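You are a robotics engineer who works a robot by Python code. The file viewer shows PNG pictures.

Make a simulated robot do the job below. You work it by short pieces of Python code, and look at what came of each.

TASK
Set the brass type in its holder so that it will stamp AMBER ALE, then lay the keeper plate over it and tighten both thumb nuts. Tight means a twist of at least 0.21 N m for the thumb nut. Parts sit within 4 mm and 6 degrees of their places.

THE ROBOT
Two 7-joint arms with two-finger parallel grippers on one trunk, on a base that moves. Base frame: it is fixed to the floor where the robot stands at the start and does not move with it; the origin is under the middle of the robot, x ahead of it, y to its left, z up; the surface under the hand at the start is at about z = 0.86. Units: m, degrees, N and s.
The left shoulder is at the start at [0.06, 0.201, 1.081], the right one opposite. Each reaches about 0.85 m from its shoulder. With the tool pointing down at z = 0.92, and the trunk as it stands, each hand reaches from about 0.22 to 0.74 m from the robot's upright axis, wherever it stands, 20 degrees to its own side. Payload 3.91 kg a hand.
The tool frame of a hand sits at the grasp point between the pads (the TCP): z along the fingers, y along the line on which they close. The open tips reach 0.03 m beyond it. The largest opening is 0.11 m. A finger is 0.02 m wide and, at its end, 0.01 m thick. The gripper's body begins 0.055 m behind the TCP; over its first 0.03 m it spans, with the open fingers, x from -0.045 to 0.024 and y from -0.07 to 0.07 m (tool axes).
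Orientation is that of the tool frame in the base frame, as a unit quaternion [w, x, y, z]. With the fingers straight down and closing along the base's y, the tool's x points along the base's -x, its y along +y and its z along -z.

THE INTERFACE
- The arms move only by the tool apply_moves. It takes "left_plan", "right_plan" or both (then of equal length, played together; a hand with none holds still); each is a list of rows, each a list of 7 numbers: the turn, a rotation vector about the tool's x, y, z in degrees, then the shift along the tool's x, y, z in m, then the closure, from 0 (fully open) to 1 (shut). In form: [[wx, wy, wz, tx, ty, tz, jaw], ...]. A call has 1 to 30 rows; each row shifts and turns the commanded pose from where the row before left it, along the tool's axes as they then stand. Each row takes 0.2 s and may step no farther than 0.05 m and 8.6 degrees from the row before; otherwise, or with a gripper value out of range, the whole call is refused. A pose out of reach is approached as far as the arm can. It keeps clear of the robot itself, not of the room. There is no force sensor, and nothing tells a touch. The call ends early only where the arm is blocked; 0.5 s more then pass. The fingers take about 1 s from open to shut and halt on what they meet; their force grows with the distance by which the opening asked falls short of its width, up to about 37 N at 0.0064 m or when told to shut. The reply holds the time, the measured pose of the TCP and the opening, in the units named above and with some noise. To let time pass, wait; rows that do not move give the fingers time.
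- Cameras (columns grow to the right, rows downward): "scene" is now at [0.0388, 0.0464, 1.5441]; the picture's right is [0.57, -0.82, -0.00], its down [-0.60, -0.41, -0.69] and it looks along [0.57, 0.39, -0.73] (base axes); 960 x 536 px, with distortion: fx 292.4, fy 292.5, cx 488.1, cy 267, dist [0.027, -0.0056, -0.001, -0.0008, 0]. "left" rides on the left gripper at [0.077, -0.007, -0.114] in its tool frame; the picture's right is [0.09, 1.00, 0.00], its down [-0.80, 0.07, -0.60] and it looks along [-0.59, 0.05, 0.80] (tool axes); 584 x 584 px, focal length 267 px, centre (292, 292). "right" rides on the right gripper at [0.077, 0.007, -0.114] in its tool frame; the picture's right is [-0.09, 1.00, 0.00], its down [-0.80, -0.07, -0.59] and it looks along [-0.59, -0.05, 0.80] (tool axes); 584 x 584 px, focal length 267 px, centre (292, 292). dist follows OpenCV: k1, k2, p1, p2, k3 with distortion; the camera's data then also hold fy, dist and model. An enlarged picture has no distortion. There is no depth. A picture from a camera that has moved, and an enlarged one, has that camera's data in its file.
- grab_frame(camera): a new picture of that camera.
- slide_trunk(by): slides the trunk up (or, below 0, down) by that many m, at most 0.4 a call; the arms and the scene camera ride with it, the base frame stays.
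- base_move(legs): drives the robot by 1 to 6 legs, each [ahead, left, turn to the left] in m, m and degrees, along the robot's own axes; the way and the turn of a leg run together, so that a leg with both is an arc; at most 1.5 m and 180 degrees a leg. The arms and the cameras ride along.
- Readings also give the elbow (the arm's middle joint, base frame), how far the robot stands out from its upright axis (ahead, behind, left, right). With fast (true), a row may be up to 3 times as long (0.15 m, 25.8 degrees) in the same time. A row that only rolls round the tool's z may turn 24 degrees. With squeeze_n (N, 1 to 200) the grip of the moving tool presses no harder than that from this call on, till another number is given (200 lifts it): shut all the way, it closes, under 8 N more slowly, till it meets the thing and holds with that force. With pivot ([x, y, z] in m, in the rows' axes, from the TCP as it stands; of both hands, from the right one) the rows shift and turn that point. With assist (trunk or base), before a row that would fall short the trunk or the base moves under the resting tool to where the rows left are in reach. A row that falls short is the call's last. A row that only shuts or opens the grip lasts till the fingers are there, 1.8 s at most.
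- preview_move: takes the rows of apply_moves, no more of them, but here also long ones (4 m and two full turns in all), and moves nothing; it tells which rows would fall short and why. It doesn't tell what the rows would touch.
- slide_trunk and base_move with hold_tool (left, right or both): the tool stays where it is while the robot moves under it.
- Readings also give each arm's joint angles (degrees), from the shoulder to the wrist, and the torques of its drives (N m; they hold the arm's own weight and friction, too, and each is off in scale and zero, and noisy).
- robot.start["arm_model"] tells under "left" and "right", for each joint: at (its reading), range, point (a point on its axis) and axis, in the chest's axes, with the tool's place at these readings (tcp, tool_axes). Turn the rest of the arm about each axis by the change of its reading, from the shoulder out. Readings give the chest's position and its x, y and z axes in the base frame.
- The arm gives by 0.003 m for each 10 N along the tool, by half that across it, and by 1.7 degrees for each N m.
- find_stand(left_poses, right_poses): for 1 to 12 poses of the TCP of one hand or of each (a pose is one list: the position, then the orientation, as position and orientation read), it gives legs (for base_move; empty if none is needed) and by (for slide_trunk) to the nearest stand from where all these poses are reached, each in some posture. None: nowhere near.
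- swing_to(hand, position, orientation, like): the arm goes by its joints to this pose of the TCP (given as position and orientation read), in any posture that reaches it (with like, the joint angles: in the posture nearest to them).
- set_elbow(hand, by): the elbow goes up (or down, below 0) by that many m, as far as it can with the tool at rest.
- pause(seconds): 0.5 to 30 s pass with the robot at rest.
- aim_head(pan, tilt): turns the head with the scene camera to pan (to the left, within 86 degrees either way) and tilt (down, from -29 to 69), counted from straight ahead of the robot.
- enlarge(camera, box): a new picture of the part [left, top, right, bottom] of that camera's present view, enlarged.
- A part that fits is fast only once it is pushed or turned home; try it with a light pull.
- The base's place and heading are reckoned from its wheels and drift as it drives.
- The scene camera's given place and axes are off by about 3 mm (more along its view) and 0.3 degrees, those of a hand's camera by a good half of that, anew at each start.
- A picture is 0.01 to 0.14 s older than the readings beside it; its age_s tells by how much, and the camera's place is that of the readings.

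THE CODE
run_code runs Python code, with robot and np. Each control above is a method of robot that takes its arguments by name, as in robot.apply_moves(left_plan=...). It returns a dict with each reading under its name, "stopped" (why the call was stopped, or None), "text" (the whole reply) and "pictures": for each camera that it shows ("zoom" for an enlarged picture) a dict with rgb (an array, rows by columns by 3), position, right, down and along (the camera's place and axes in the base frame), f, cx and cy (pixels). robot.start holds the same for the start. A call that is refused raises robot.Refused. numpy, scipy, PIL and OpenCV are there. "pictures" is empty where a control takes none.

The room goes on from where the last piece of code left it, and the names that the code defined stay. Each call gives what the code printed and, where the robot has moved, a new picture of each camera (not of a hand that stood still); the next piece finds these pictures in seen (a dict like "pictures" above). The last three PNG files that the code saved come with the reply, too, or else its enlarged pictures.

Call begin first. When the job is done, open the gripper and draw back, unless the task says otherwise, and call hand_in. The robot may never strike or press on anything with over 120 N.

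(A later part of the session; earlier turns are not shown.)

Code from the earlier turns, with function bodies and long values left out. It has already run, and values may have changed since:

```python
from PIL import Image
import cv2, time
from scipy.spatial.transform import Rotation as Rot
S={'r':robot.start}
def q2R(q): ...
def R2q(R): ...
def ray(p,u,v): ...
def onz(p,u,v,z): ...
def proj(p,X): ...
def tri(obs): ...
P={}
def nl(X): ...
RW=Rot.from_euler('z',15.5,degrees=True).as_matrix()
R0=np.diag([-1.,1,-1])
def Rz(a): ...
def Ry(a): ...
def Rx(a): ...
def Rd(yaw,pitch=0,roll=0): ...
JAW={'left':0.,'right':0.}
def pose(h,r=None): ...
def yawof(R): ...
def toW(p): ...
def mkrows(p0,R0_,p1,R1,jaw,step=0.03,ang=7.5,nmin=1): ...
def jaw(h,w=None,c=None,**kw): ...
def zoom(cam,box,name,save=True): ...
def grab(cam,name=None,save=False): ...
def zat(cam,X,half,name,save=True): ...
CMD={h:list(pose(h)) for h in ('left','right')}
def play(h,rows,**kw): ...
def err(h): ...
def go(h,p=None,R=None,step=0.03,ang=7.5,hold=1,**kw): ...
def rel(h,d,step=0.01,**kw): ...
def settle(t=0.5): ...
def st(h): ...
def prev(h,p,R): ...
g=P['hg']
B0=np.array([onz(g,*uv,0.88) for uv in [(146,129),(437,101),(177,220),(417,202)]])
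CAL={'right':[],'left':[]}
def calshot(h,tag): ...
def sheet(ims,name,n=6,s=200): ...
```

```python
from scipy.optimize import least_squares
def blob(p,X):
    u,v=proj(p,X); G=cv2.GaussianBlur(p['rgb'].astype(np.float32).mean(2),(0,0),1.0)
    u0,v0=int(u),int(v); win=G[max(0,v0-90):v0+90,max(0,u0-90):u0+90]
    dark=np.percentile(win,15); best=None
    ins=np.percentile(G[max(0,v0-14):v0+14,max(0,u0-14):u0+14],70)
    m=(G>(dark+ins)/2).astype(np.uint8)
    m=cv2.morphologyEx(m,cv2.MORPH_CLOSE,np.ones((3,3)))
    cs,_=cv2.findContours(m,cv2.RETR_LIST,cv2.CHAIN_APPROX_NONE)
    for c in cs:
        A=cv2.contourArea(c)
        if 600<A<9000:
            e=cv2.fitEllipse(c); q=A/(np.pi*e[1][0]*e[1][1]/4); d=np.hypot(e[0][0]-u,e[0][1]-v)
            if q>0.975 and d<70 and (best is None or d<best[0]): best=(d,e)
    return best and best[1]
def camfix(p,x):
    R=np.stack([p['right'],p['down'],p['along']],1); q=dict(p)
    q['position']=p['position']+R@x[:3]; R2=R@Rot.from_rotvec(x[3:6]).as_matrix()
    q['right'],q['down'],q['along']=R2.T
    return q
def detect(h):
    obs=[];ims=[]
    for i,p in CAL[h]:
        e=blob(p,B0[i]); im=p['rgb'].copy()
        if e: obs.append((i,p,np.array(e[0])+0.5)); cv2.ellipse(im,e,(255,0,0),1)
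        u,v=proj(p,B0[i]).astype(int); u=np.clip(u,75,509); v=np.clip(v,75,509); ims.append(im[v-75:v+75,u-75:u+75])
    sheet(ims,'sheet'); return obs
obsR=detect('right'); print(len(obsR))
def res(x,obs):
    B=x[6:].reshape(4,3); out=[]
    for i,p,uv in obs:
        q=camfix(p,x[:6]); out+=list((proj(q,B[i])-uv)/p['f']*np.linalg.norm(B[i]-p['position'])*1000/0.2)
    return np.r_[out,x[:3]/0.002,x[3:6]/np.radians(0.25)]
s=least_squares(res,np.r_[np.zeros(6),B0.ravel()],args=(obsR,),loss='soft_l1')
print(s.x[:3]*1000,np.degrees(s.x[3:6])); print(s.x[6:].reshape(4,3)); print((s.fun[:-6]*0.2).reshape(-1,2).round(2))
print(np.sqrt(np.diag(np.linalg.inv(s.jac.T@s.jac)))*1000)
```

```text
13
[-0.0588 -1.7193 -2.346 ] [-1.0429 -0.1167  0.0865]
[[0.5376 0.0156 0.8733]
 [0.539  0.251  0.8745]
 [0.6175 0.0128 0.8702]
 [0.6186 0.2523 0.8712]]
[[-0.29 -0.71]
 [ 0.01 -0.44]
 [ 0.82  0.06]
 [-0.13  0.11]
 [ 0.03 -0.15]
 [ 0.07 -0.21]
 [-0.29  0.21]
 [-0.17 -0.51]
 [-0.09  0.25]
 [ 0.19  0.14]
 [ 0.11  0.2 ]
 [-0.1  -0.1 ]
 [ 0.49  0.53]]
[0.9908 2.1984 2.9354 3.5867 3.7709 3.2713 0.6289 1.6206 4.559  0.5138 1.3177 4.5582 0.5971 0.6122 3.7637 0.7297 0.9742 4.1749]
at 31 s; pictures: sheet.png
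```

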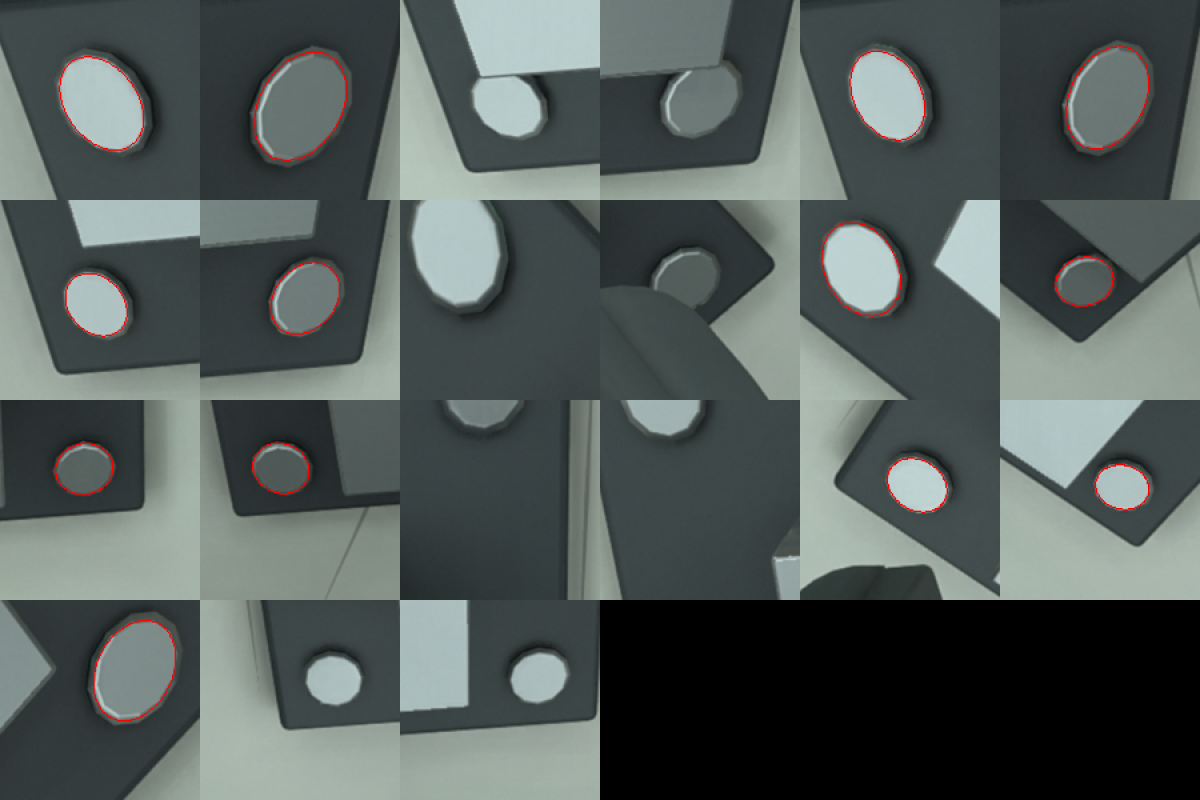

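```python
def detect(h,x,B):
    obs=[];ims=[]
    for i,p in CAL[h]:
        q=camfix(p,x); e=blob(q,B[i]); im=p['rgb'].copy()
        if e: obs.append((i,p,np.array(e[0])+0.5)); cv2.ellipse(im,e,(255,0,0),1)
        u,v=proj(q,B[i]).astype(int); u=np.clip(u,75,509); v=np.clip(v,75,509); ims.append(im[v-75:v+75,u-75:u+75])
    sheet(ims,'sheet'); return obs
obsR=detect('right',s.x[:6],s.x[6:].reshape(4,3)); print(len(obsR))
def rect(y):
    c=y[:3];a,b,t=y[3:6]; return np.array([c+Rz(t)@np.array([sx*a,sy*b,0]) for sx,sy in [(-1,-1),(-1,1),(1,-1),(1,1)]])
def res(x,obs):
    B=rect(x[6:]); out=[]
    for i,p,uv in obs:
        q=camfix(p,x[:6]); out+=list((proj(q,B[i])-uv)/p['f']*np.linalg.norm(B[i]-p['position'])*1000/0.3)
    return np.r_[out,x[:3]/0.002,x[3:6]/np.radians(0.25)]
s=least_squares(res,np.r_[np.zeros(6),0.577,0.133,0.875,0.04,0.118,0],args=(obsR,))
print(s.x[:3]*1000,np.degrees(s.x[3:6])); print(s.x[6:]); 
for (i,p,uv),e in zip(obsR,(s.fun[:-6]*0.3).reshape(-1,2).round(2)): print(i,p['tool'][0],round(yawof(p['tool'][1])),e)
print(np.sqrt(np.diag(np.linalg.inv(s.jac.T@s.jac)))*1000)
```

```text
18
[-0.5392  0.3823 -1.9591] [-0.6341 -0.1719  0.228 ]
[ 0.5785  0.1328  0.8685  0.0401  0.1206 -0.4944]
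0 [0.6001 0.1334 1.0157] 0 [-0.59 -1.2 ]
1 [0.6001 0.1334 1.0157] 0 [ 0.1  -1.08]
0 [0.6201 0.1281 1.0601] 0 [0.27 0.77]
1 [0.6201 0.1281 1.0601] 0 [0.01 0.85]
2 [0.6201 0.1281 1.0601] 0 [0.31 0.08]
3 [0.6201 0.1281 1.0601] 0 [-0.02 -0.02]
0 [0.5879 0.1281 1.0419] 45 [-0.22 -0.04]
2 [0.5879 0.1281 1.0419] 45 [-0.01 -0.24]
3 [0.5879 0.1281 1.0419] 45 [-0.07 -0.8 ]
1 [0.5689 0.1577 1.053 ] 90 [-0.28 -0.17]
3 [0.5689 0.1577 1.053 ] 90 [ 0.3  -0.03]
0 [0.571  0.0581 1.0218] 90 [-0.28  0.39]
2 [0.571  0.0581 1.0218] 90 [-0.12  0.23]
0 [0.5896 0.1265 1.0438] -45 [0.51 0.57]
2 [0.5896 0.1265 1.0438] -45 [0.32 0.14]
3 [0.5896 0.1265 1.0438] -45 [0.78 0.33]
0 [0.5691 0.0957 1.0536] -90 [-0.55  0.13]
2 [0.5691 0.0957 1.0536] -90 [-0.58  0.09]
[  0.7788   1.2905   1.6278   1.6934   2.7215   1.6527   0.0992   0.0982   2.0712   0.1113   0.2484 120.7536]
at 31 s; pictures: sheet.png
```

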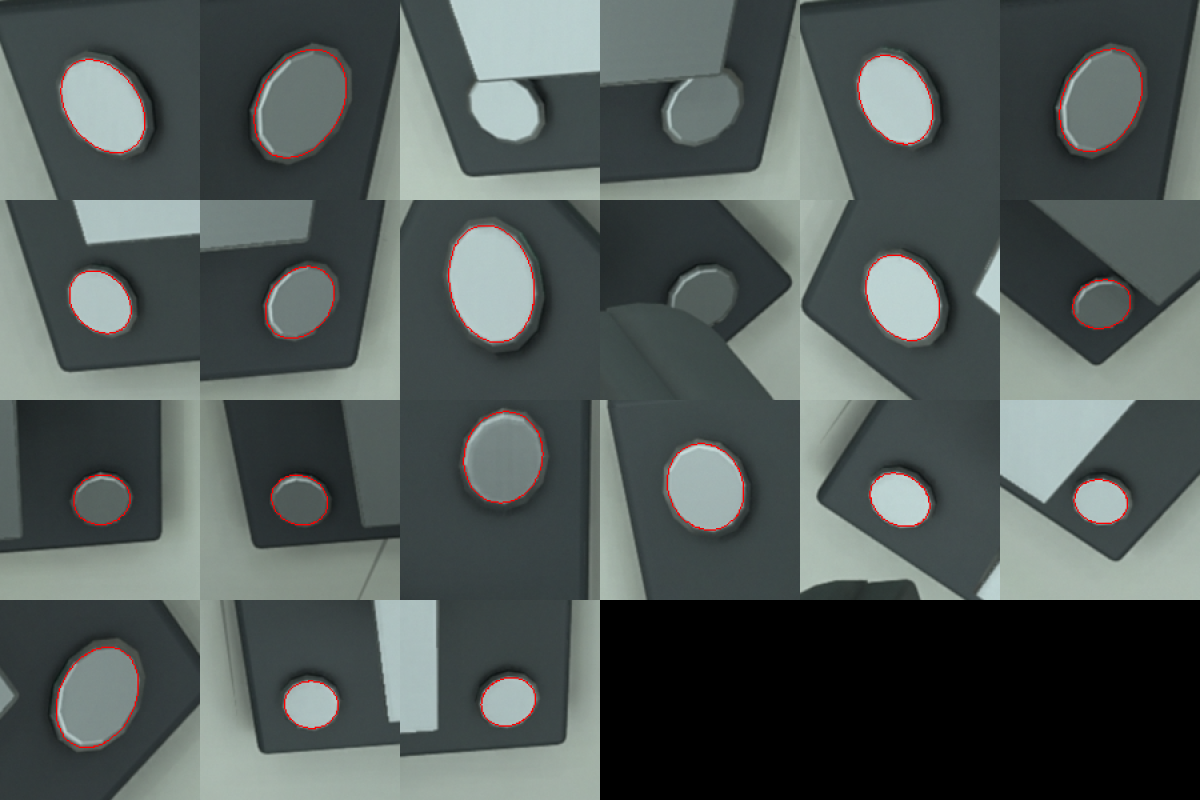

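```python
XC={'right':s.x[:6].copy(),'left':np.zeros(6)}
def cf(p): return camfix(p,XC[p['cam']]) if p['cam']!='scene' else p
ha,hb=cf(P['ha']),cf(P['hb'])
for z in (0.895,0.9):
  print(z)
  for n,p,uv in [('blkFL',ha,(523,141)),('blkBL',ha,(467,433)),('chFL',ha,(318,236)),('chBL',ha,(302,389)),('blkFR',hb,(104,183)),('blkBR',hb,(197,446)),('chFR',hb,(305,236)),('chBR',hb,(345,377)),('studLbase',ha,(402,308)),('studRbase',hb,(238,317))]:
    print(n,onz(p,*uv,z))
go('right',[0.578,0.10,0.99],Rd(-90)); settle(0.6); st('right')
grab('right','v1')
zat('right',[0.578,0.05,0.90],49,'v1a'); zat('right',[0.578,0.19,0.90],90,'v1b');zat('right',[0.578,0.12,0.90],90,'v1c')
```

```text
0.895
blkFL [0.5546 0.2432 0.895 ]
blkBL [0.6076 0.2436 0.895 ]
chFL [0.5671 0.2078 0.895 ]
chBL [0.5955 0.2079 0.895 ]
blkFR [0.5532 0.0229 0.895 ]
blkBR [0.6055 0.0223 0.895 ]
chFR [0.5658 0.0585 0.895 ]
chBR [0.5936 0.0588 0.895 ]
studLbase [0.5815 0.2259 0.895 ]
studRbase [0.5796 0.0403 0.895 ]
0.9
blkFL [0.554 0.241 0.9  ]
blkBL [0.6058 0.2414 0.9   ]
chFL [0.5662 0.2063 0.9   ]
chBL [0.5939 0.2064 0.9   ]
blkFR [0.5526 0.0253 0.9   ]
blkBR [0.6038 0.0247 0.9   ]
chFR [0.5649 0.0601 0.9   ]
chBR [0.5921 0.0605 0.9   ]
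studLbase [0.5802 0.224  0.9   ]
studRbase [0.5784 0.0423 0.9   ]
right [0.5756 0.096  0.9911] yaw -90.13 err mm [-2.4 -4.   1.1] deg [ 0.    0.   -0.13] w 0.1099 J [-40.1, 55.5, -18.2, 69.0, -3.0, 66.6, 119.0] stop None
at 32 s; pictures: scene, right, v1a.png, v1b.png, v1c.png
```

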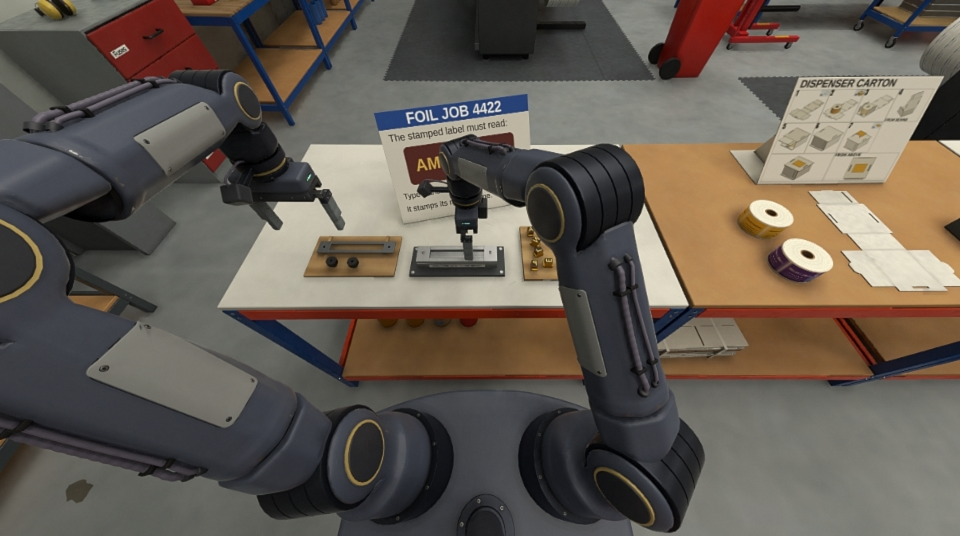

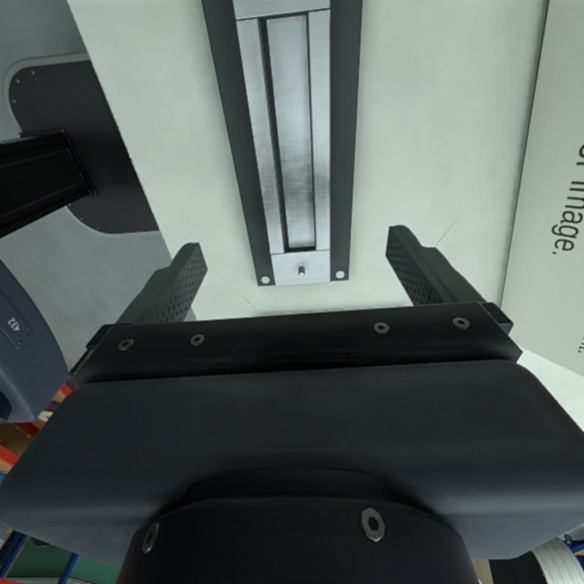

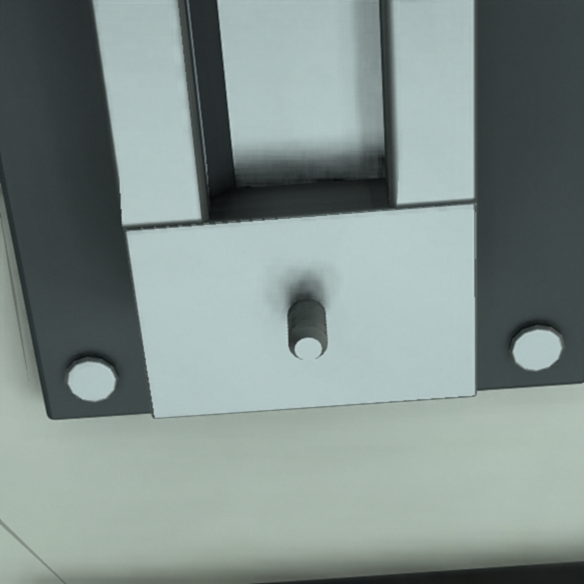

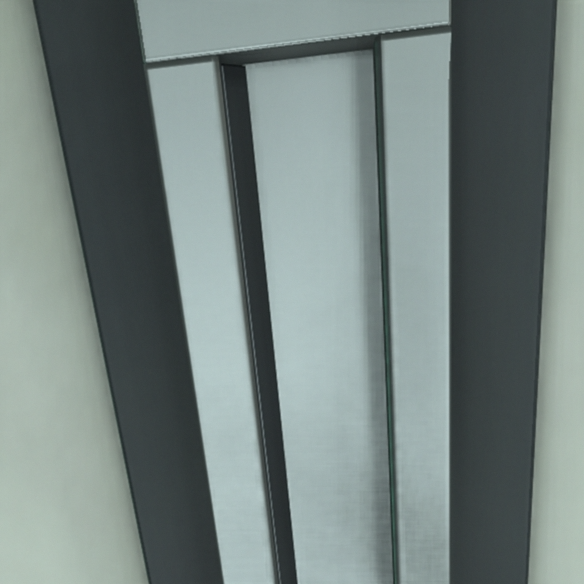

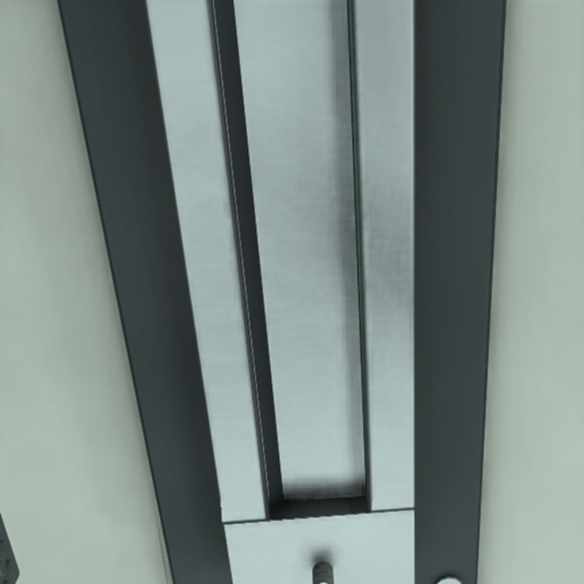

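```python
def hpts(m):
    cx,cy,t,zb,ba,bb,zt,ka,kb,ca,cb,zf,fa,sb,zs=m
    d={}
    for nm,sx,sy in [('FR',-1,-1),('FL',-1,1),('BR',1,-1),('BL',1,1)]:
        d['bolt'+nm]=(sx*ba,sy*bb,zb);d['blk'+nm]=(sx*ka,sy*kb,zt);d['ch'+nm]=(sx*ca,sy*cb,zt);d['fl'+nm]=(sx*fa,sy*cb,zf)
    d['studL']=(0,sb,zs);d['studR']=(0,-sb,zs)
    return {k:np.array([cx,cy,0])+Rz(t)@np.array(v) for k,v in d.items()}
O=[(0,'ha',{'blkFL':(523,141),'blkBL':(467,433),'chFL':(318,236),'chBL':(302,389),'flFL':(302,251),'flBL':(290,372),'studL':(417,317),'boltFL':(539,32)}),
(0,'hb',{'blkFR':(104,183),'blkBR':(197,446),'chFR':(305,236),'chBR':(345,377),'flFR':(323,248),'flBR':(354,360),'studR':(222,331),'boltFR':(80,81)}),
(1,'v1a',{'chFR':(204,221),'chBR':(396,207),'flFR':(235,187),'flBR':(384,177),'blkFR':(154,417),'blkBR':(477,396),'studR':(308,348),'boltFR':(91,380),'boltBR':(537,347)}),
(1,'v1b',{'chFL':(217,62),'chBL':(382,39),'flFL':(246,66),'flBL':(372,50)})]
views={}
OO=[(g,P[n],k,np.array(uv,float)) for g,n,d in O for k,uv in d.items()]
for i,p,uv in obsR:
    key=tuple(p['tool'][0].round(3)); g=0 if abs(key[2]-1.016)<0.001 else views.setdefault(key,len(views)+2)
    OO.append((g,p,'bolt'+['FR','FL','BR','BL'][i],uv))
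NG=len(views)+2
def res2(x):
    H=hpts(x[6:21]);out=[];D=x[21:].reshape(NG,6)
    for g,p,k,uv in OO:
        q=camfix(p,x[:6]+D[g]); out+=list((proj(q,H[k])-uv)/p['f']*np.linalg.norm(H[k]-p['position'])*1000/0.25)
    return np.r_[out,x[:3]/0.0015,x[3:6]/np.radians(0.2),(D[:,:3]/0.0005).ravel(),(D[:,3:]/np.radians(0.15)).ravel()]
s2=least_squares(res2,np.r_[XC['right'],0.5785,0.1328,-0.5,0.8685,0.04,0.12,0.897,0.026,0.109,0.014,0.074,0.889,0.013,0.092,0.91,np.zeros(NG*6)])
sd=np.sqrt(np.diag(np.linalg.inv(s2.jac.T@s2.jac)))
print(s2.x[:3]*1000,np.degrees(s2.x[3:6]))
for n,v,e in zip('cx,cy,t,zb,ba,bb,zt,ka,kb,ca,cb,zf,fa,sb,zs'.split(','),s2.x[6:21],sd[6:21]): print(n,round(v,4),round(e,4))
print((s2.fun[:2*len(OO)]*0.25).round(1)); D=s2.x[21:].reshape(NG,6); print(D[:,:3]*1000,np.degrees(D[:,3:]))
```

```text
[-1.5963  4.683  -0.2025] [-0.1118  0.0082  0.0478]
cx 0.5788 0.0003
cy 0.1321 0.0004
t -0.3045 0.1965
zb 0.8763 0.0025
ba 0.0392 0.0003
bb 0.1176 0.0008
zt 0.9087 0.0023
ka 0.0249 0.0002
kb 0.1044 0.0008
ca 0.0134 0.0001
cb 0.0701 0.0005
zf 0.9019 0.0023
fa 0.0107 0.0001
sb 0.0879 0.0007
zs 0.9169 0.0023
[ 0.3  0.8 -0.3  0.5 -0.6  0.  -0.8  0.2  0.3 -1.   0.1 -1.3  0.3  0.1  0.2  0.1  0.1  0.3  0.1  0.9  0.6  0.1  0.1  0.9 -0.4 -0.9 -0.9 -0.7  0.2
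 -0.  -0.  -0.   0.6 -0.6  0.2 -0.6 -1.1  0.8 -1.2  0.7  0.3  0.2  0.2  0.2  0.5 -0.2  0.3 -0.5  0.4  0.1  1.1 -0.7  0.9  0.2 -1.1  0.  -1.   0.4
  0.2 -0.   0.3 -0.   0.1 -0.  -0.1  0.2 -0.  -0.   0.1 -0.2  0.1  0.  -0.1 -0.1  0.  -0.  -0.  -0.1  0.   0.   0.1  0.1 -0.1 -0.  -0.1  0.1 -0.
  0.   0.1  0.  -0.1  0.   0.2 -0. ]
[[-0.3257  0.1018 -0.2692]
 [-0.27    0.1677  0.0166]
 [ 0.1099 -0.4333  0.5262]
 [ 0.0858 -0.1117  0.0097]
 [-0.0336 -0.1558 -0.0008]
 [-0.0647  0.4633  0.1423]
 [ 0.1954  0.4096 -0.2928]
 [ 0.1256  0.0787 -0.1546]] [[ 0.2472 -0.0497  0.0657]
 [-0.0894  0.0013 -0.1973]
 [ 0.0188 -0.0096  0.043 ]
 [ 0.0352 -0.0044  0.0616]
 [ 0.0807 -0.0136 -0.0343]
 [-0.1973 -0.0496  0.0236]
 [-0.13    0.0587  0.056 ]
 [-0.028   0.0714  0.0087]]
at 32 s; pictures: none, as the robot has not moved
```

```python
B0=rect(s.x[6:])
calshot('right','c7')
n0=len(CAL['right'])
for k,(p,R) in enumerate([([0.578,0.10,0.99],Rd(-90,25)),([0.56,0.13,1.0],Rd(0,-20)),([0.60,0.05,0.97],Rd(0,0)),([0.60,0.20,0.97],Rd(0,0)),([0.578,0.17,0.99],Rd(90,0)),([0.578,0.17,0.99],Rd(90,25))]):
    r=go('right',p,R); calshot('right',f'c{k+8}')
    zat('right',[0.578,0.05,0.90],49,f'e{k}R',save=False); zat('right',[0.578,0.215,0.90],49,f'e{k}L',save=False)
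    if r['stopped']: break
sheet([P[f'e{k}{e}']['rgb'] for k in range(3) for e in 'RL'],'s1',3,584)
sheet([P[f'e{k}{e}']['rgb'] for k in range(3,6) for e in 'RL'],'s2',3,584)
obsR=detect('right',XC['right'],B0); print(len(obsR))
```

```text
right [0.5756 0.0959 0.9911] yaw -90.13 err mm [-2.4 -4.1  1.1] deg [ 0.    0.   -0.13] w 0.1099 J [-40.1, 55.5, -18.2, 69.0, -3.0, 66.6, 119.0] stop None
right [0.5771 0.0959 0.9907] yaw -89.93 err mm [-0.9 -4.1  0.7] deg [-0.27  0.08  0.07] w 0.1099 J [-25.2, 47.8, -6.1, 79.5, 11.6, 51.8, 103.4] stop None
right [0.5595 0.1266 1.0025] yaw -0.12 err mm [-0.5 -3.4  2.5] deg [-0.14  0.03 -0.12] w 0.1099 J [-42.1, 47.9, -5.6, 85.2, -32.7, 47.5, 56.8] stop None
right [0.5995 0.048  0.9713] yaw -0.21 err mm [-0.5 -2.   1.3] deg [-0.23  0.03 -0.21] w 0.1099 J [-23.5, 54.0, 1.1, 69.9, -21.2, 66.2, 34.0] stop None
right [0.6003 0.1954 0.9743] yaw -0.21 err mm [ 0.3 -4.6  4.3] deg [-0.23  0.03 -0.21] w 0.1099 J [-35.6, 71.4, 2.3, 43.8, -18.7, 77.8, 42.0] stop None
right [0.5761 0.166  0.9931] yaw 89.70 err mm [-1.9 -4.   3.1] deg [-0.3   0.2  -0.29] w 0.1099 J [-27.9, 63.8, 18.3, 56.5, -33.1, 77.2, -40.2] stop None
right [0.5762 0.1653 0.9938] yaw 90.11 err mm [-1.8 -4.7  3.8] deg [0.21 0.19 0.11] w 0.1099 J [-38.9, 77.1, 9.3, 35.6, -40.7, 100.8, -42.8] stop None
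33
at 48 s; pictures: scene, right, s1.png, s2.png, sheet.png
```

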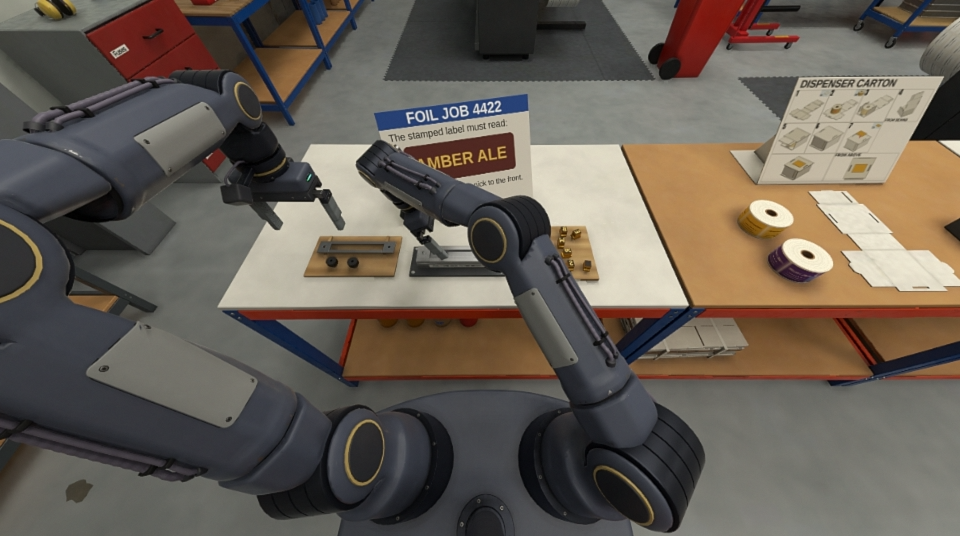

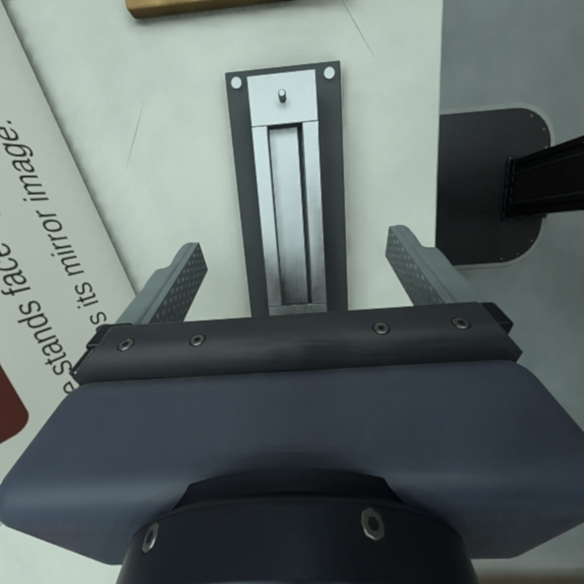

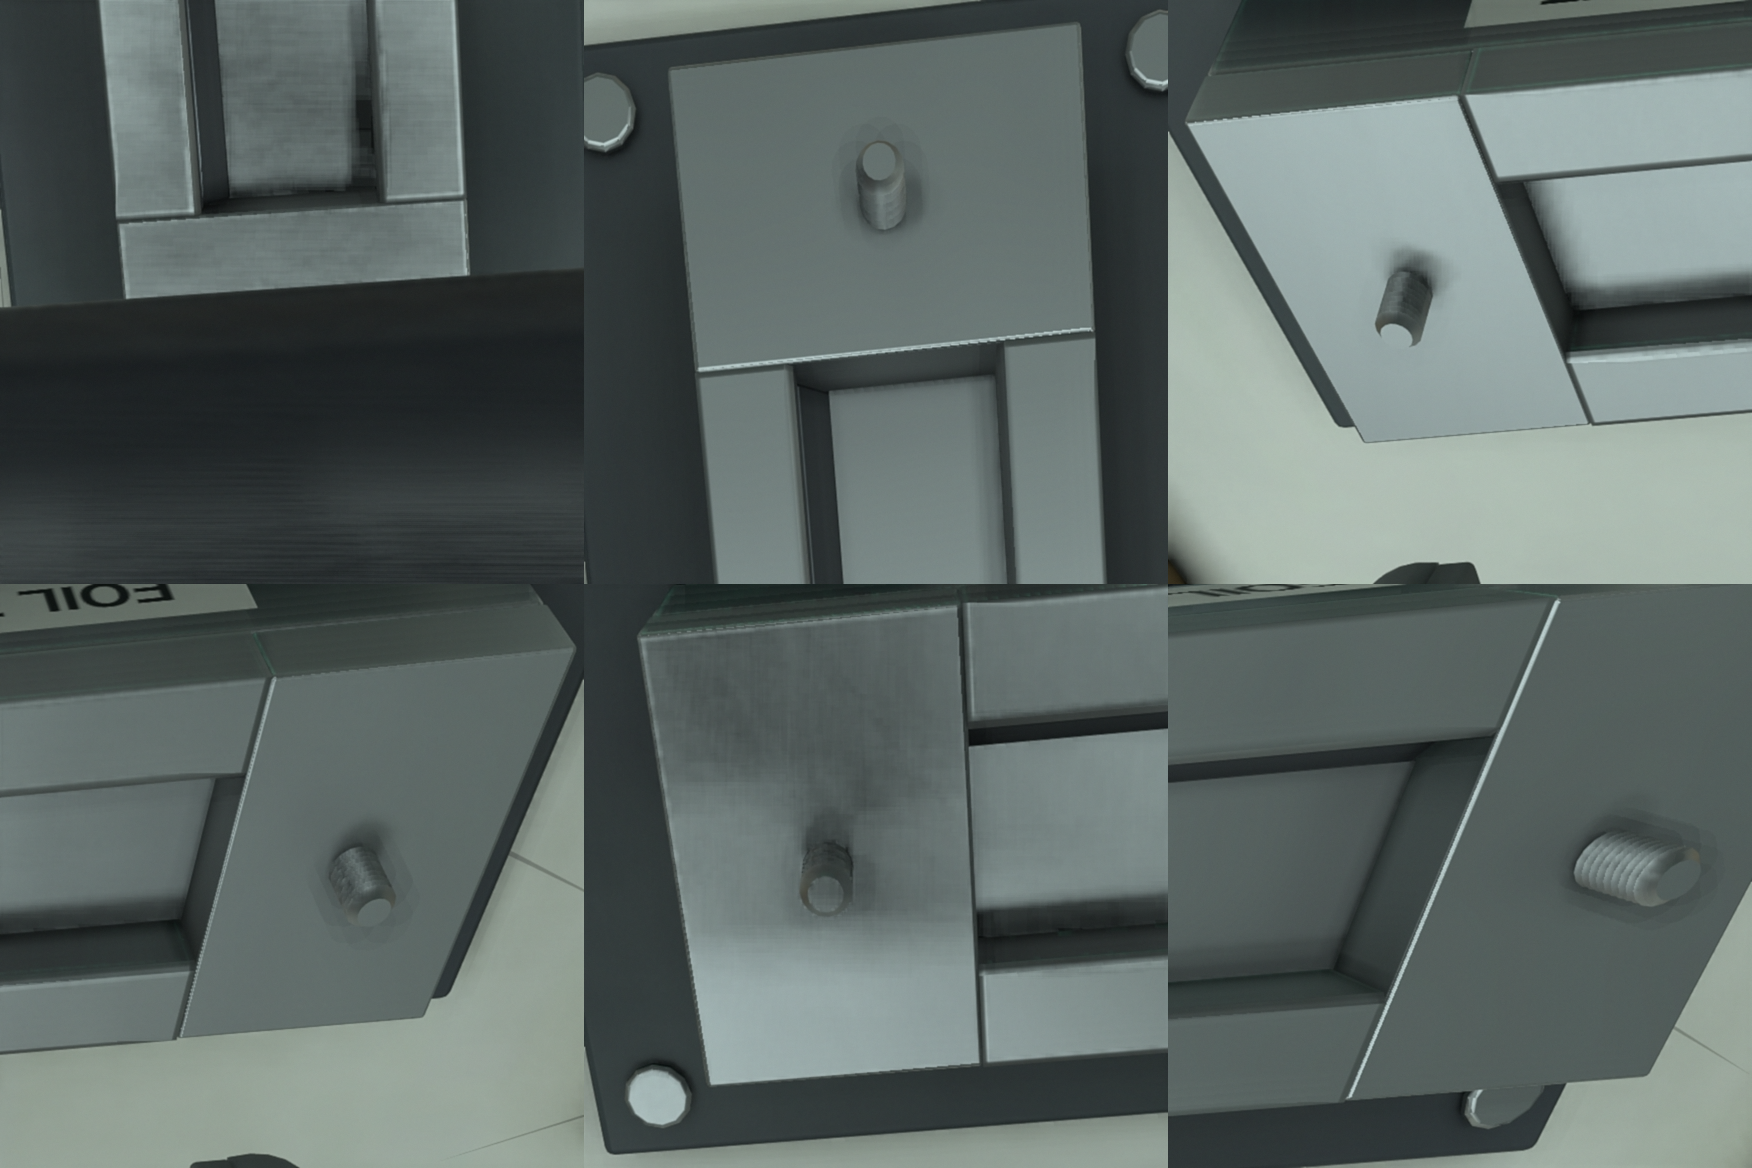

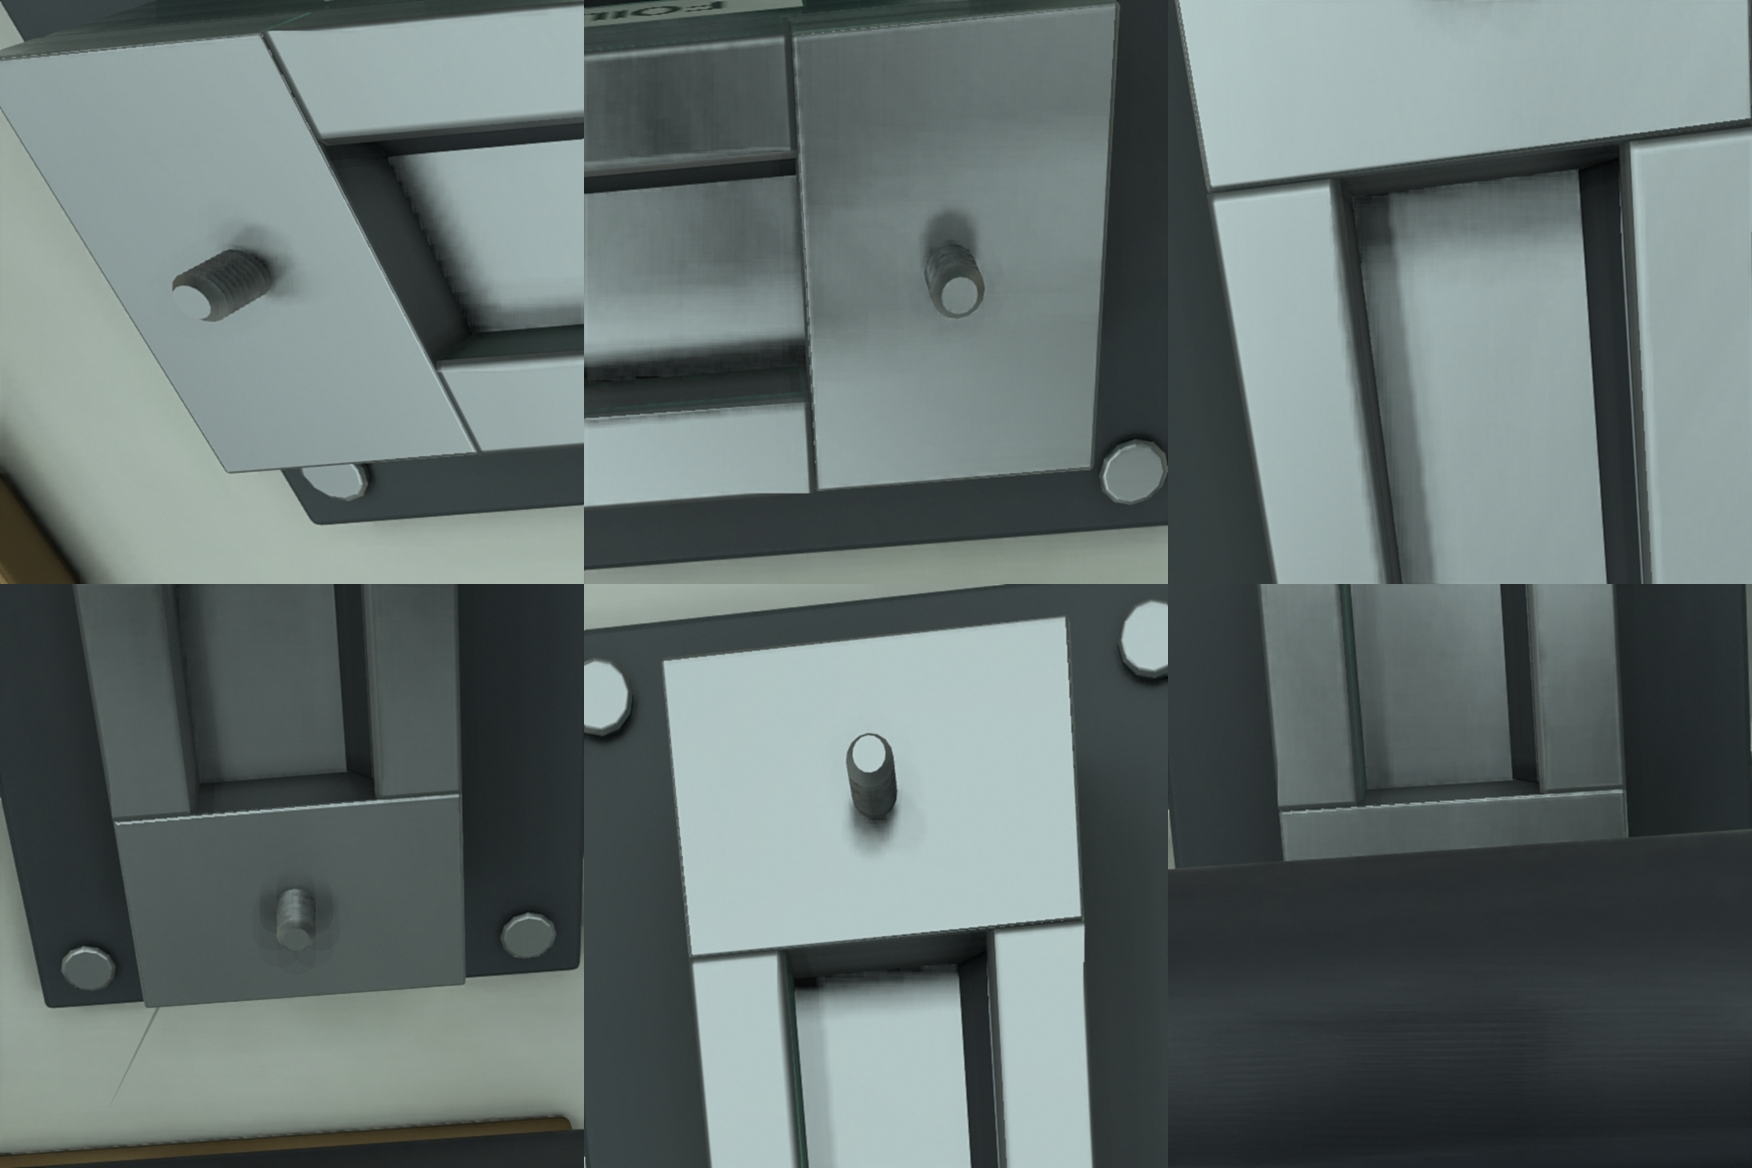

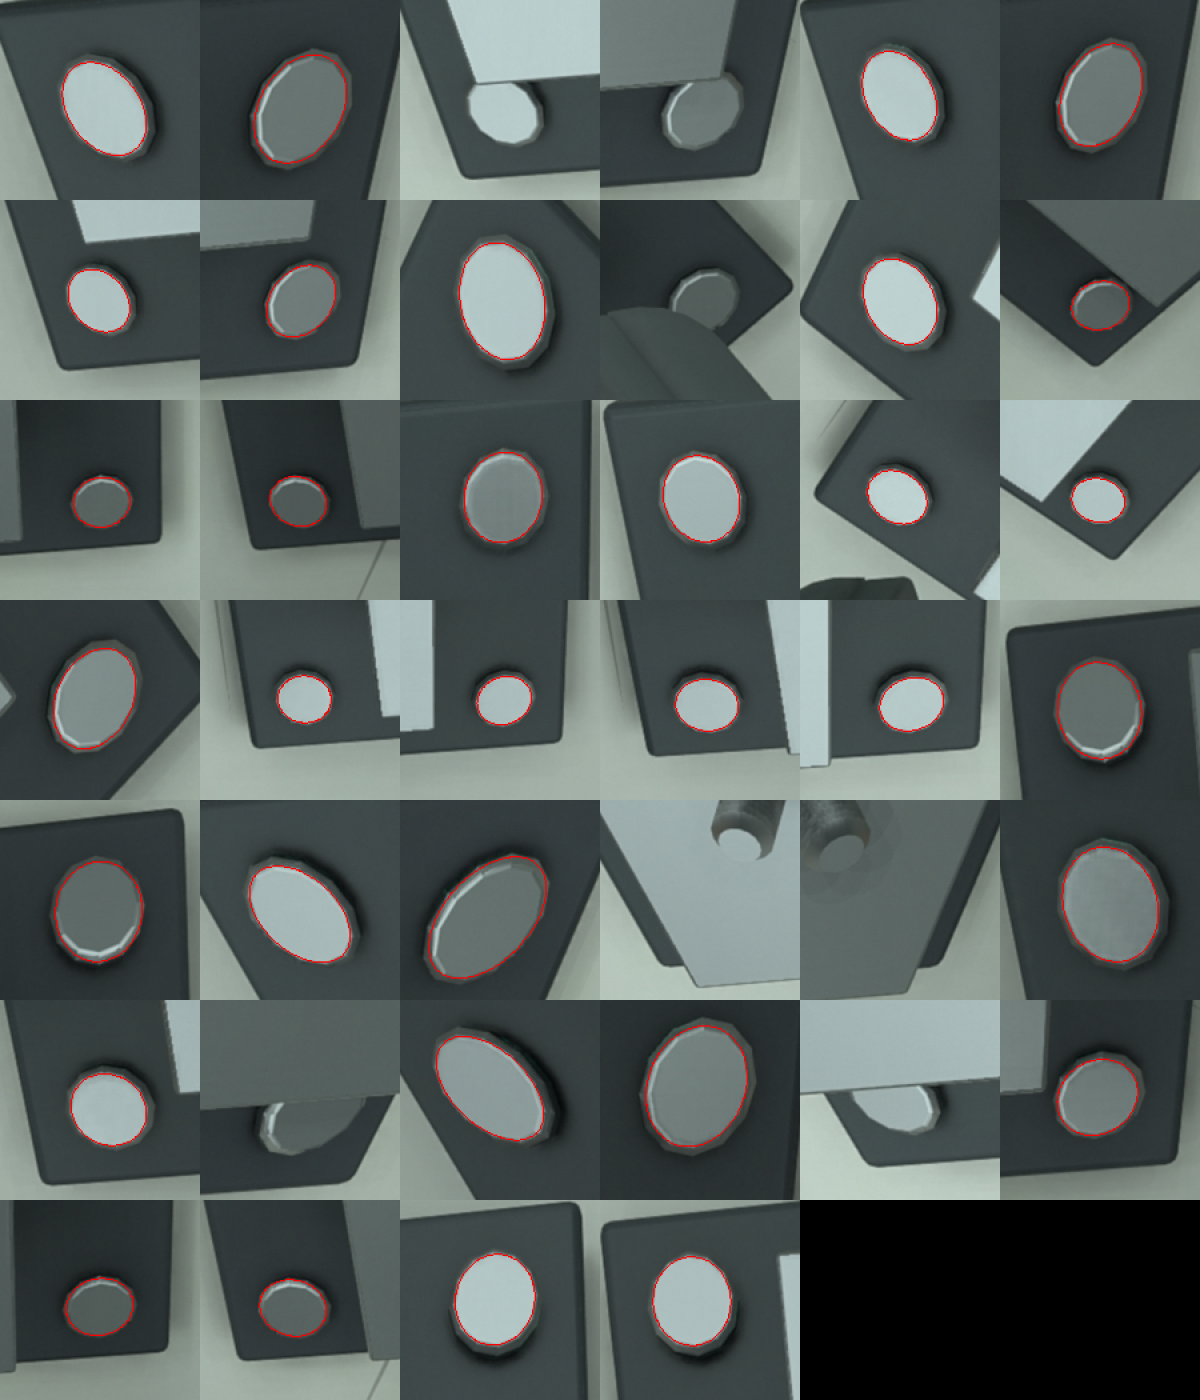

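```python
def hpts(m):
    cx,cy,t,zb,ba,bb,zt,ka,kb,cb,zf,fa,sb,zs=m
    d={}
    for nm,sx,sy in [('FR',-1,-1),('FL',-1,1),('BR',1,-1),('BL',1,1)]:
        d['bolt'+nm]=(sx*ba,sy*bb,zb);d['blk'+nm]=(sx*ka,sy*kb,zt);d['gr'+nm]=(sx*ka,sy*cb,zt);d['fl'+nm]=(sx*fa,sy*cb,zf)
    d['studL']=(0,sb,zs);d['studR']=(0,-sb,zs)
    return {k:np.array([cx,cy,0])+Rz(t)@np.array(v) for k,v in d.items()}
M={'ha':{'blkFL':(523,141),'blkBL':(467,433),'studL':(417,317)},'hb':{'blkFR':(104,183),'blkBR':(197,446),'studR':(222,331)},
'v1a':{'blkFR':(154,417),'blkBR':(477,396),'studR':(308,348),'grFR':(123,228),'grBR':(475,201)},'v1b':{'grFL':(146,66),'grBL':(451,28)},
'e0L':{'blkFL':(669,69),'blkBL':(1080,23),'studL':(879,160),'grFL':(698,371),'grBL':(1094,331)},
'e1R':{'blkFR':(1187,123),'blkBR':(1366,442),'studR':(1395,336),'flBR':(1575,309),'grFR':(1461,96),'grBR':(1591,424)},
'e1L':{'blkFL':(576,648),'blkBL':(424,1017),'studL':(373,911),'flBL':(180,919),'grFL':(272,678),'grBL':(180,1038)},
'e2R':{'blkFR':(639,636),'blkBR':(709,1085),'studR':(825,893),'grFR':(960,603),'grBR':(981,1064)},
'e2L':{'blkBL':(1648,1075),'studL':(1678,882),'flBL':(1336,969)},
'e3R':{'blkBR':(228,472),'studR':(191,302),'flBR':(472,332),'grFR':(266,33),'grBR':(479,452)},
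'e3L':{'blkFL':(1116,4),'blkBL':(1092,468),'studL':(959,298),'grFL':(791,36),'grBL':(814,491)},
'e4R':{'grBR':(1211,193)},'e4L':{'blkBL':(146,1007),'blkFL':(465,984),'studL':(295,937),'grBL':(115,821),'grFL':(460,794)},
'e5R':{'blkBR':(663,660),'blkFR':(1067,617),'studR':(869,753),'grBR':(692,958),'grFR':(1083,921)}}
keys=[]
def vid(p):
    k=np.r_[p['position'],p['along']*0.1]
    for i,q in enumerate(keys):
        if np.linalg.norm(k-q)<0.002: return i
    keys.append(k); return len(keys)-1
OO=[(vid(P[n]),P[n],k,np.array(uv,float)%584) for n,d in M.items() for k,uv in d.items()]
OO+=[(vid(p),p,'bolt'+['FR','FL','BR','BL'][i],uv) for i,p,uv in obsR]
NG=len(keys)
def res2(x):
    H=hpts(x[6:20]);out=[];D=x[20:].reshape(NG,6)
    for g,p,k,uv in OO:
        q=camfix(p,x[:6]+D[g]); out+=list((proj(q,H[k])-uv)/p['f']*np.linalg.norm(H[k]-p['position'])*1000/0.2)
    return np.r_[out,x[:3]/0.0015,x[3:6]/np.radians(0.2),(D[:,:3]/0.0005).ravel(),(D[:,3:]/np.radians(0.15)).ravel()]
s2=least_squares(res2,np.r_[XC['right'],0.5785,0.1328,-0.5,0.8685,0.04,0.12,0.897,0.026,0.109,0.074,0.889,0.013,0.092,0.91,np.zeros(NG*6)])
sd=np.sqrt(np.diag(np.linalg.inv(s2.jac.T@s2.jac)))
print(s2.x[:3]*1000,np.degrees(s2.x[3:6]),sd[:3]*1000,np.degrees(sd[3:6]))
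for n,v,e in zip('cx,cy,t,zb,ba,bb,zt,ka,kb,cb,zf,fa,sb,zs'.split(','),s2.x[6:20],sd[6:20]): print(n,round(v,4),round(e,4))
print((s2.fun[:2*len(OO)]*0.2).round(1)); D=s2.x[20:].reshape(NG,6); print(np.c_[np.array(keys)[:,:3],D[:,:3]*1000,np.degrees(D[:,3:])].round(2))
```

```text
[-0.586   2.4289 -0.2282] [-0.1639 -0.0582 -0.0186] [0.3017 0.5258 0.8691] [0.0651 0.0922 0.1217]
cx 0.5787 0.0002
cy 0.1328 0.0002
t -0.2281 0.1444
zb 0.8702 0.001
ba 0.0399 0.0001
bb 0.1196 0.0004
zt 0.9007 0.001
ka 0.0256 0.0001
kb 0.1073 0.0004
cb 0.0729 0.0003
zf 0.891 0.001
fa 0.0131 0.0001
sb 0.0897 0.0003
zs 0.9108 0.0009
[ 0.1  0.  -0.5 -0.1  0.   0.1 -0.1 -0.3  0.   0.3  0.1 -0.  -0.1  0.1 -0.2 -0.   0.1  0.1  0.4 -0.   0.1  0.1  0.1 -0.2 -0.3  0.1  0.1 -0.  -0.1
 -0.   0.1  0.1 -0.1  0.2  0.   0.1 -0.1 -0.1 -0.1  0.1  0.3 -0.  -0.4  0.3 -0.1  0.   0.1 -0.1 -0.  -0.  -0.1 -0.1  0.2  0.1  0.2 -0.1 -0.  -0.1
 -0.4 -0.1 -0.1 -0.1 -0.1  0.1 -0.   0.1  0.1  0.2  0.1  0.  -0.   0.2  0.2 -0.2 -0.2 -0.1 -0.1  0.1  0.2 -0.   0.   0.  -0.4  0.1 -0.1  0.1  0.1
  0.1 -0.2  0.1 -0.  -0.3 -0.1 -0.   0.1 -0.1  0.   0.1 -0.  -0.1 -0.2 -0.1  0.1  0.2 -0.1 -0.2 -0.1 -0.2  0.  -0.1  0.  -0.1  0.1  0.1 -0.1 -0.
 -0.1 -0.2  0.1  0.1  0.2 -0.1  0.  -0.  -0.1  0.1  0.   0.   0.  -0.1  0.   0.  -0.   0.  -0.  -0.  -0.  -0.   0.   0.1  0.1  0.1 -0.1 -0.  -0.1
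  0.   0.   0.   0.1 -0.  -0.2  0.   0.2 -0.  -0.1 -0.2 -0.  -0.  -0.1 -0.1  0.  -0.2  0.2 -0.   0.1  0.1  0.1 -0.1 -0.  -0.1  0.2 -0.1  0.1  0.1
  0.1 -0.   0.   0.1  0.2  0.1  0.   0.1  0.1  0.1]
[[ 0.52  0.14  1.13 -0.12 -0.13  0.02  0.14 -0.05  0.05]
 [ 0.58  0.17  1.11 -0.27 -0.05  0.25  0.02 -0.1  -0.06]
 [ 0.58  0.12  1.13  0.19  0.37 -0.24  0.21  0.01 -0.01]
 [ 0.45  0.13  1.08  0.29 -0.25 -0.43  0.1   0.08  0.03]
 [ 0.52  0.05  1.09  0.03 -0.09 -0.02  0.05 -0.04 -0.05]
 [ 0.52  0.2   1.09 -0.19  0.2  -0.32 -0.1   0.03 -0.  ]
 [ 0.57  0.09  1.11 -0.03 -0.37  0.51  0.04  0.08 -0.02]
 [ 0.57  0.14  1.13  0.01 -0.45  0.09 -0.02  0.01  0.09]
 [ 0.54  0.13  1.17  0.14 -0.1   0.45 -0.09  0.03  0.01]
 [ 0.53  0.08  1.16  0.03  0.06  0.22 -0.05 -0.01 -0.  ]
 [ 0.56  0.08  1.17 -0.05  0.11  0.07 -0.07 -0.02 -0.05]
 [ 0.56 -0.02  1.14 -0.23  0.38  0.04 -0.15 -0.11 -0.02]
 [ 0.54  0.19  1.16  0.18  0.4  -0.39 -0.12  0.06  0.03]
 [ 0.58  0.17  1.17 -0.04  0.18 -0.27 -0.07 -0.01 -0.01]]
at 48 s; pictures: none, as the robot has not moved
```

```python
XC['right']=s2.x[:6].copy(); HM=s2.x[6:20].copy()
ta=cf(P['ta'])
T0={'sp':(37,117),'S':(178,108),'E1':(363,120),'P':(485,76),'R':(209,249),'L':(428,243),'M':(252,355),'N':(436,342),'E2':(146,438),'B':(235,456),'A1':(345,446),'A2':(457,437)}
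T0={k:onz(ta,*uv,0.895) for k,uv in T0.items()}
for k,v in T0.items(): print(k,v)
TV={k:[] for k in T0}
for j,(p,R) in enumerate([([0.66,-0.14,1.0],Rd(0)),([0.60,-0.14,1.0],Rd(-90)),([0.60,-0.13,1.0],Rd(90)),([0.59,-0.14,0.99],Rd(0,-15))]):
    go('right',p,R); settle(0.6); st('right'); g=grab('right',f'tg{j}')
    for k,X in T0.items():
        u,v=proj(cf(g),X)
        if 20<u<564 and 20<v<290: TV[k].append(zat('right',X,49,f't{j}{k}',save=False))
sheet([P[f'tg{j}']['rgb'] for j in range(4)],'s0',2,584)
sheet([P[f't3{k}']['rgb'] for k in ('E1','R','L','sp','E2','A1')],'s1',3,584)
```

```text
sp [ 0.5444 -0.2175  0.895 ]
S [ 0.5462 -0.1721  0.895 ]
E1 [ 0.5546 -0.1133  0.895 ]
P [ 0.547  -0.0751  0.895 ]
R [ 0.5867 -0.1694  0.895 ]
L [ 0.592  -0.0909  0.895 ]
M [ 0.6253 -0.159   0.895 ]
N [ 0.6271 -0.0864  0.895 ]
E2 [ 0.6561 -0.2093  0.895 ]
B [ 0.6681 -0.1724  0.895 ]
A1 [ 0.6679 -0.1239  0.895 ]
A2 [ 0.6683 -0.0754  0.895 ]
right [ 0.6612 -0.144   1.0018] yaw 0.01 err mm [ 1.2 -4.   1.8] deg [0.02 0.11 0.01] w 0.1099 J [-5.0, 49.8, 0.1, 59.2, -20.9, 74.0, 10.8] stop None
right [ 0.5993 -0.143   1.0034] yaw -89.97 err mm [-0.7 -3.   3.4] deg [0.11 0.23 0.03] w 0.1099 J [-17.1, 40.3, -18.5, 78.1, -8.9, 64.4, 96.0] stop None
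right [ 0.5976 -0.1357  1.0025] yaw 145.86 err mm [-2.4 -5.7  2.5] deg [-0.09 -0.07 55.86] w 0.1099 J [-38.1, 97.5, -122.7, 78.8, 88.3, 107.5, 172.0] stop None
right [ 0.5975 -0.1358  1.0025] yaw 145.86 err mm [ 7.5  4.2 12.5] deg [-19.21   5.87 144.77] w 0.1099 J [-38.1, 97.5, -122.7, 78.9, 88.3, 107.5, 172.0] stop None
at 61 s; pictures: scene, right, s0.png, s1.png
```

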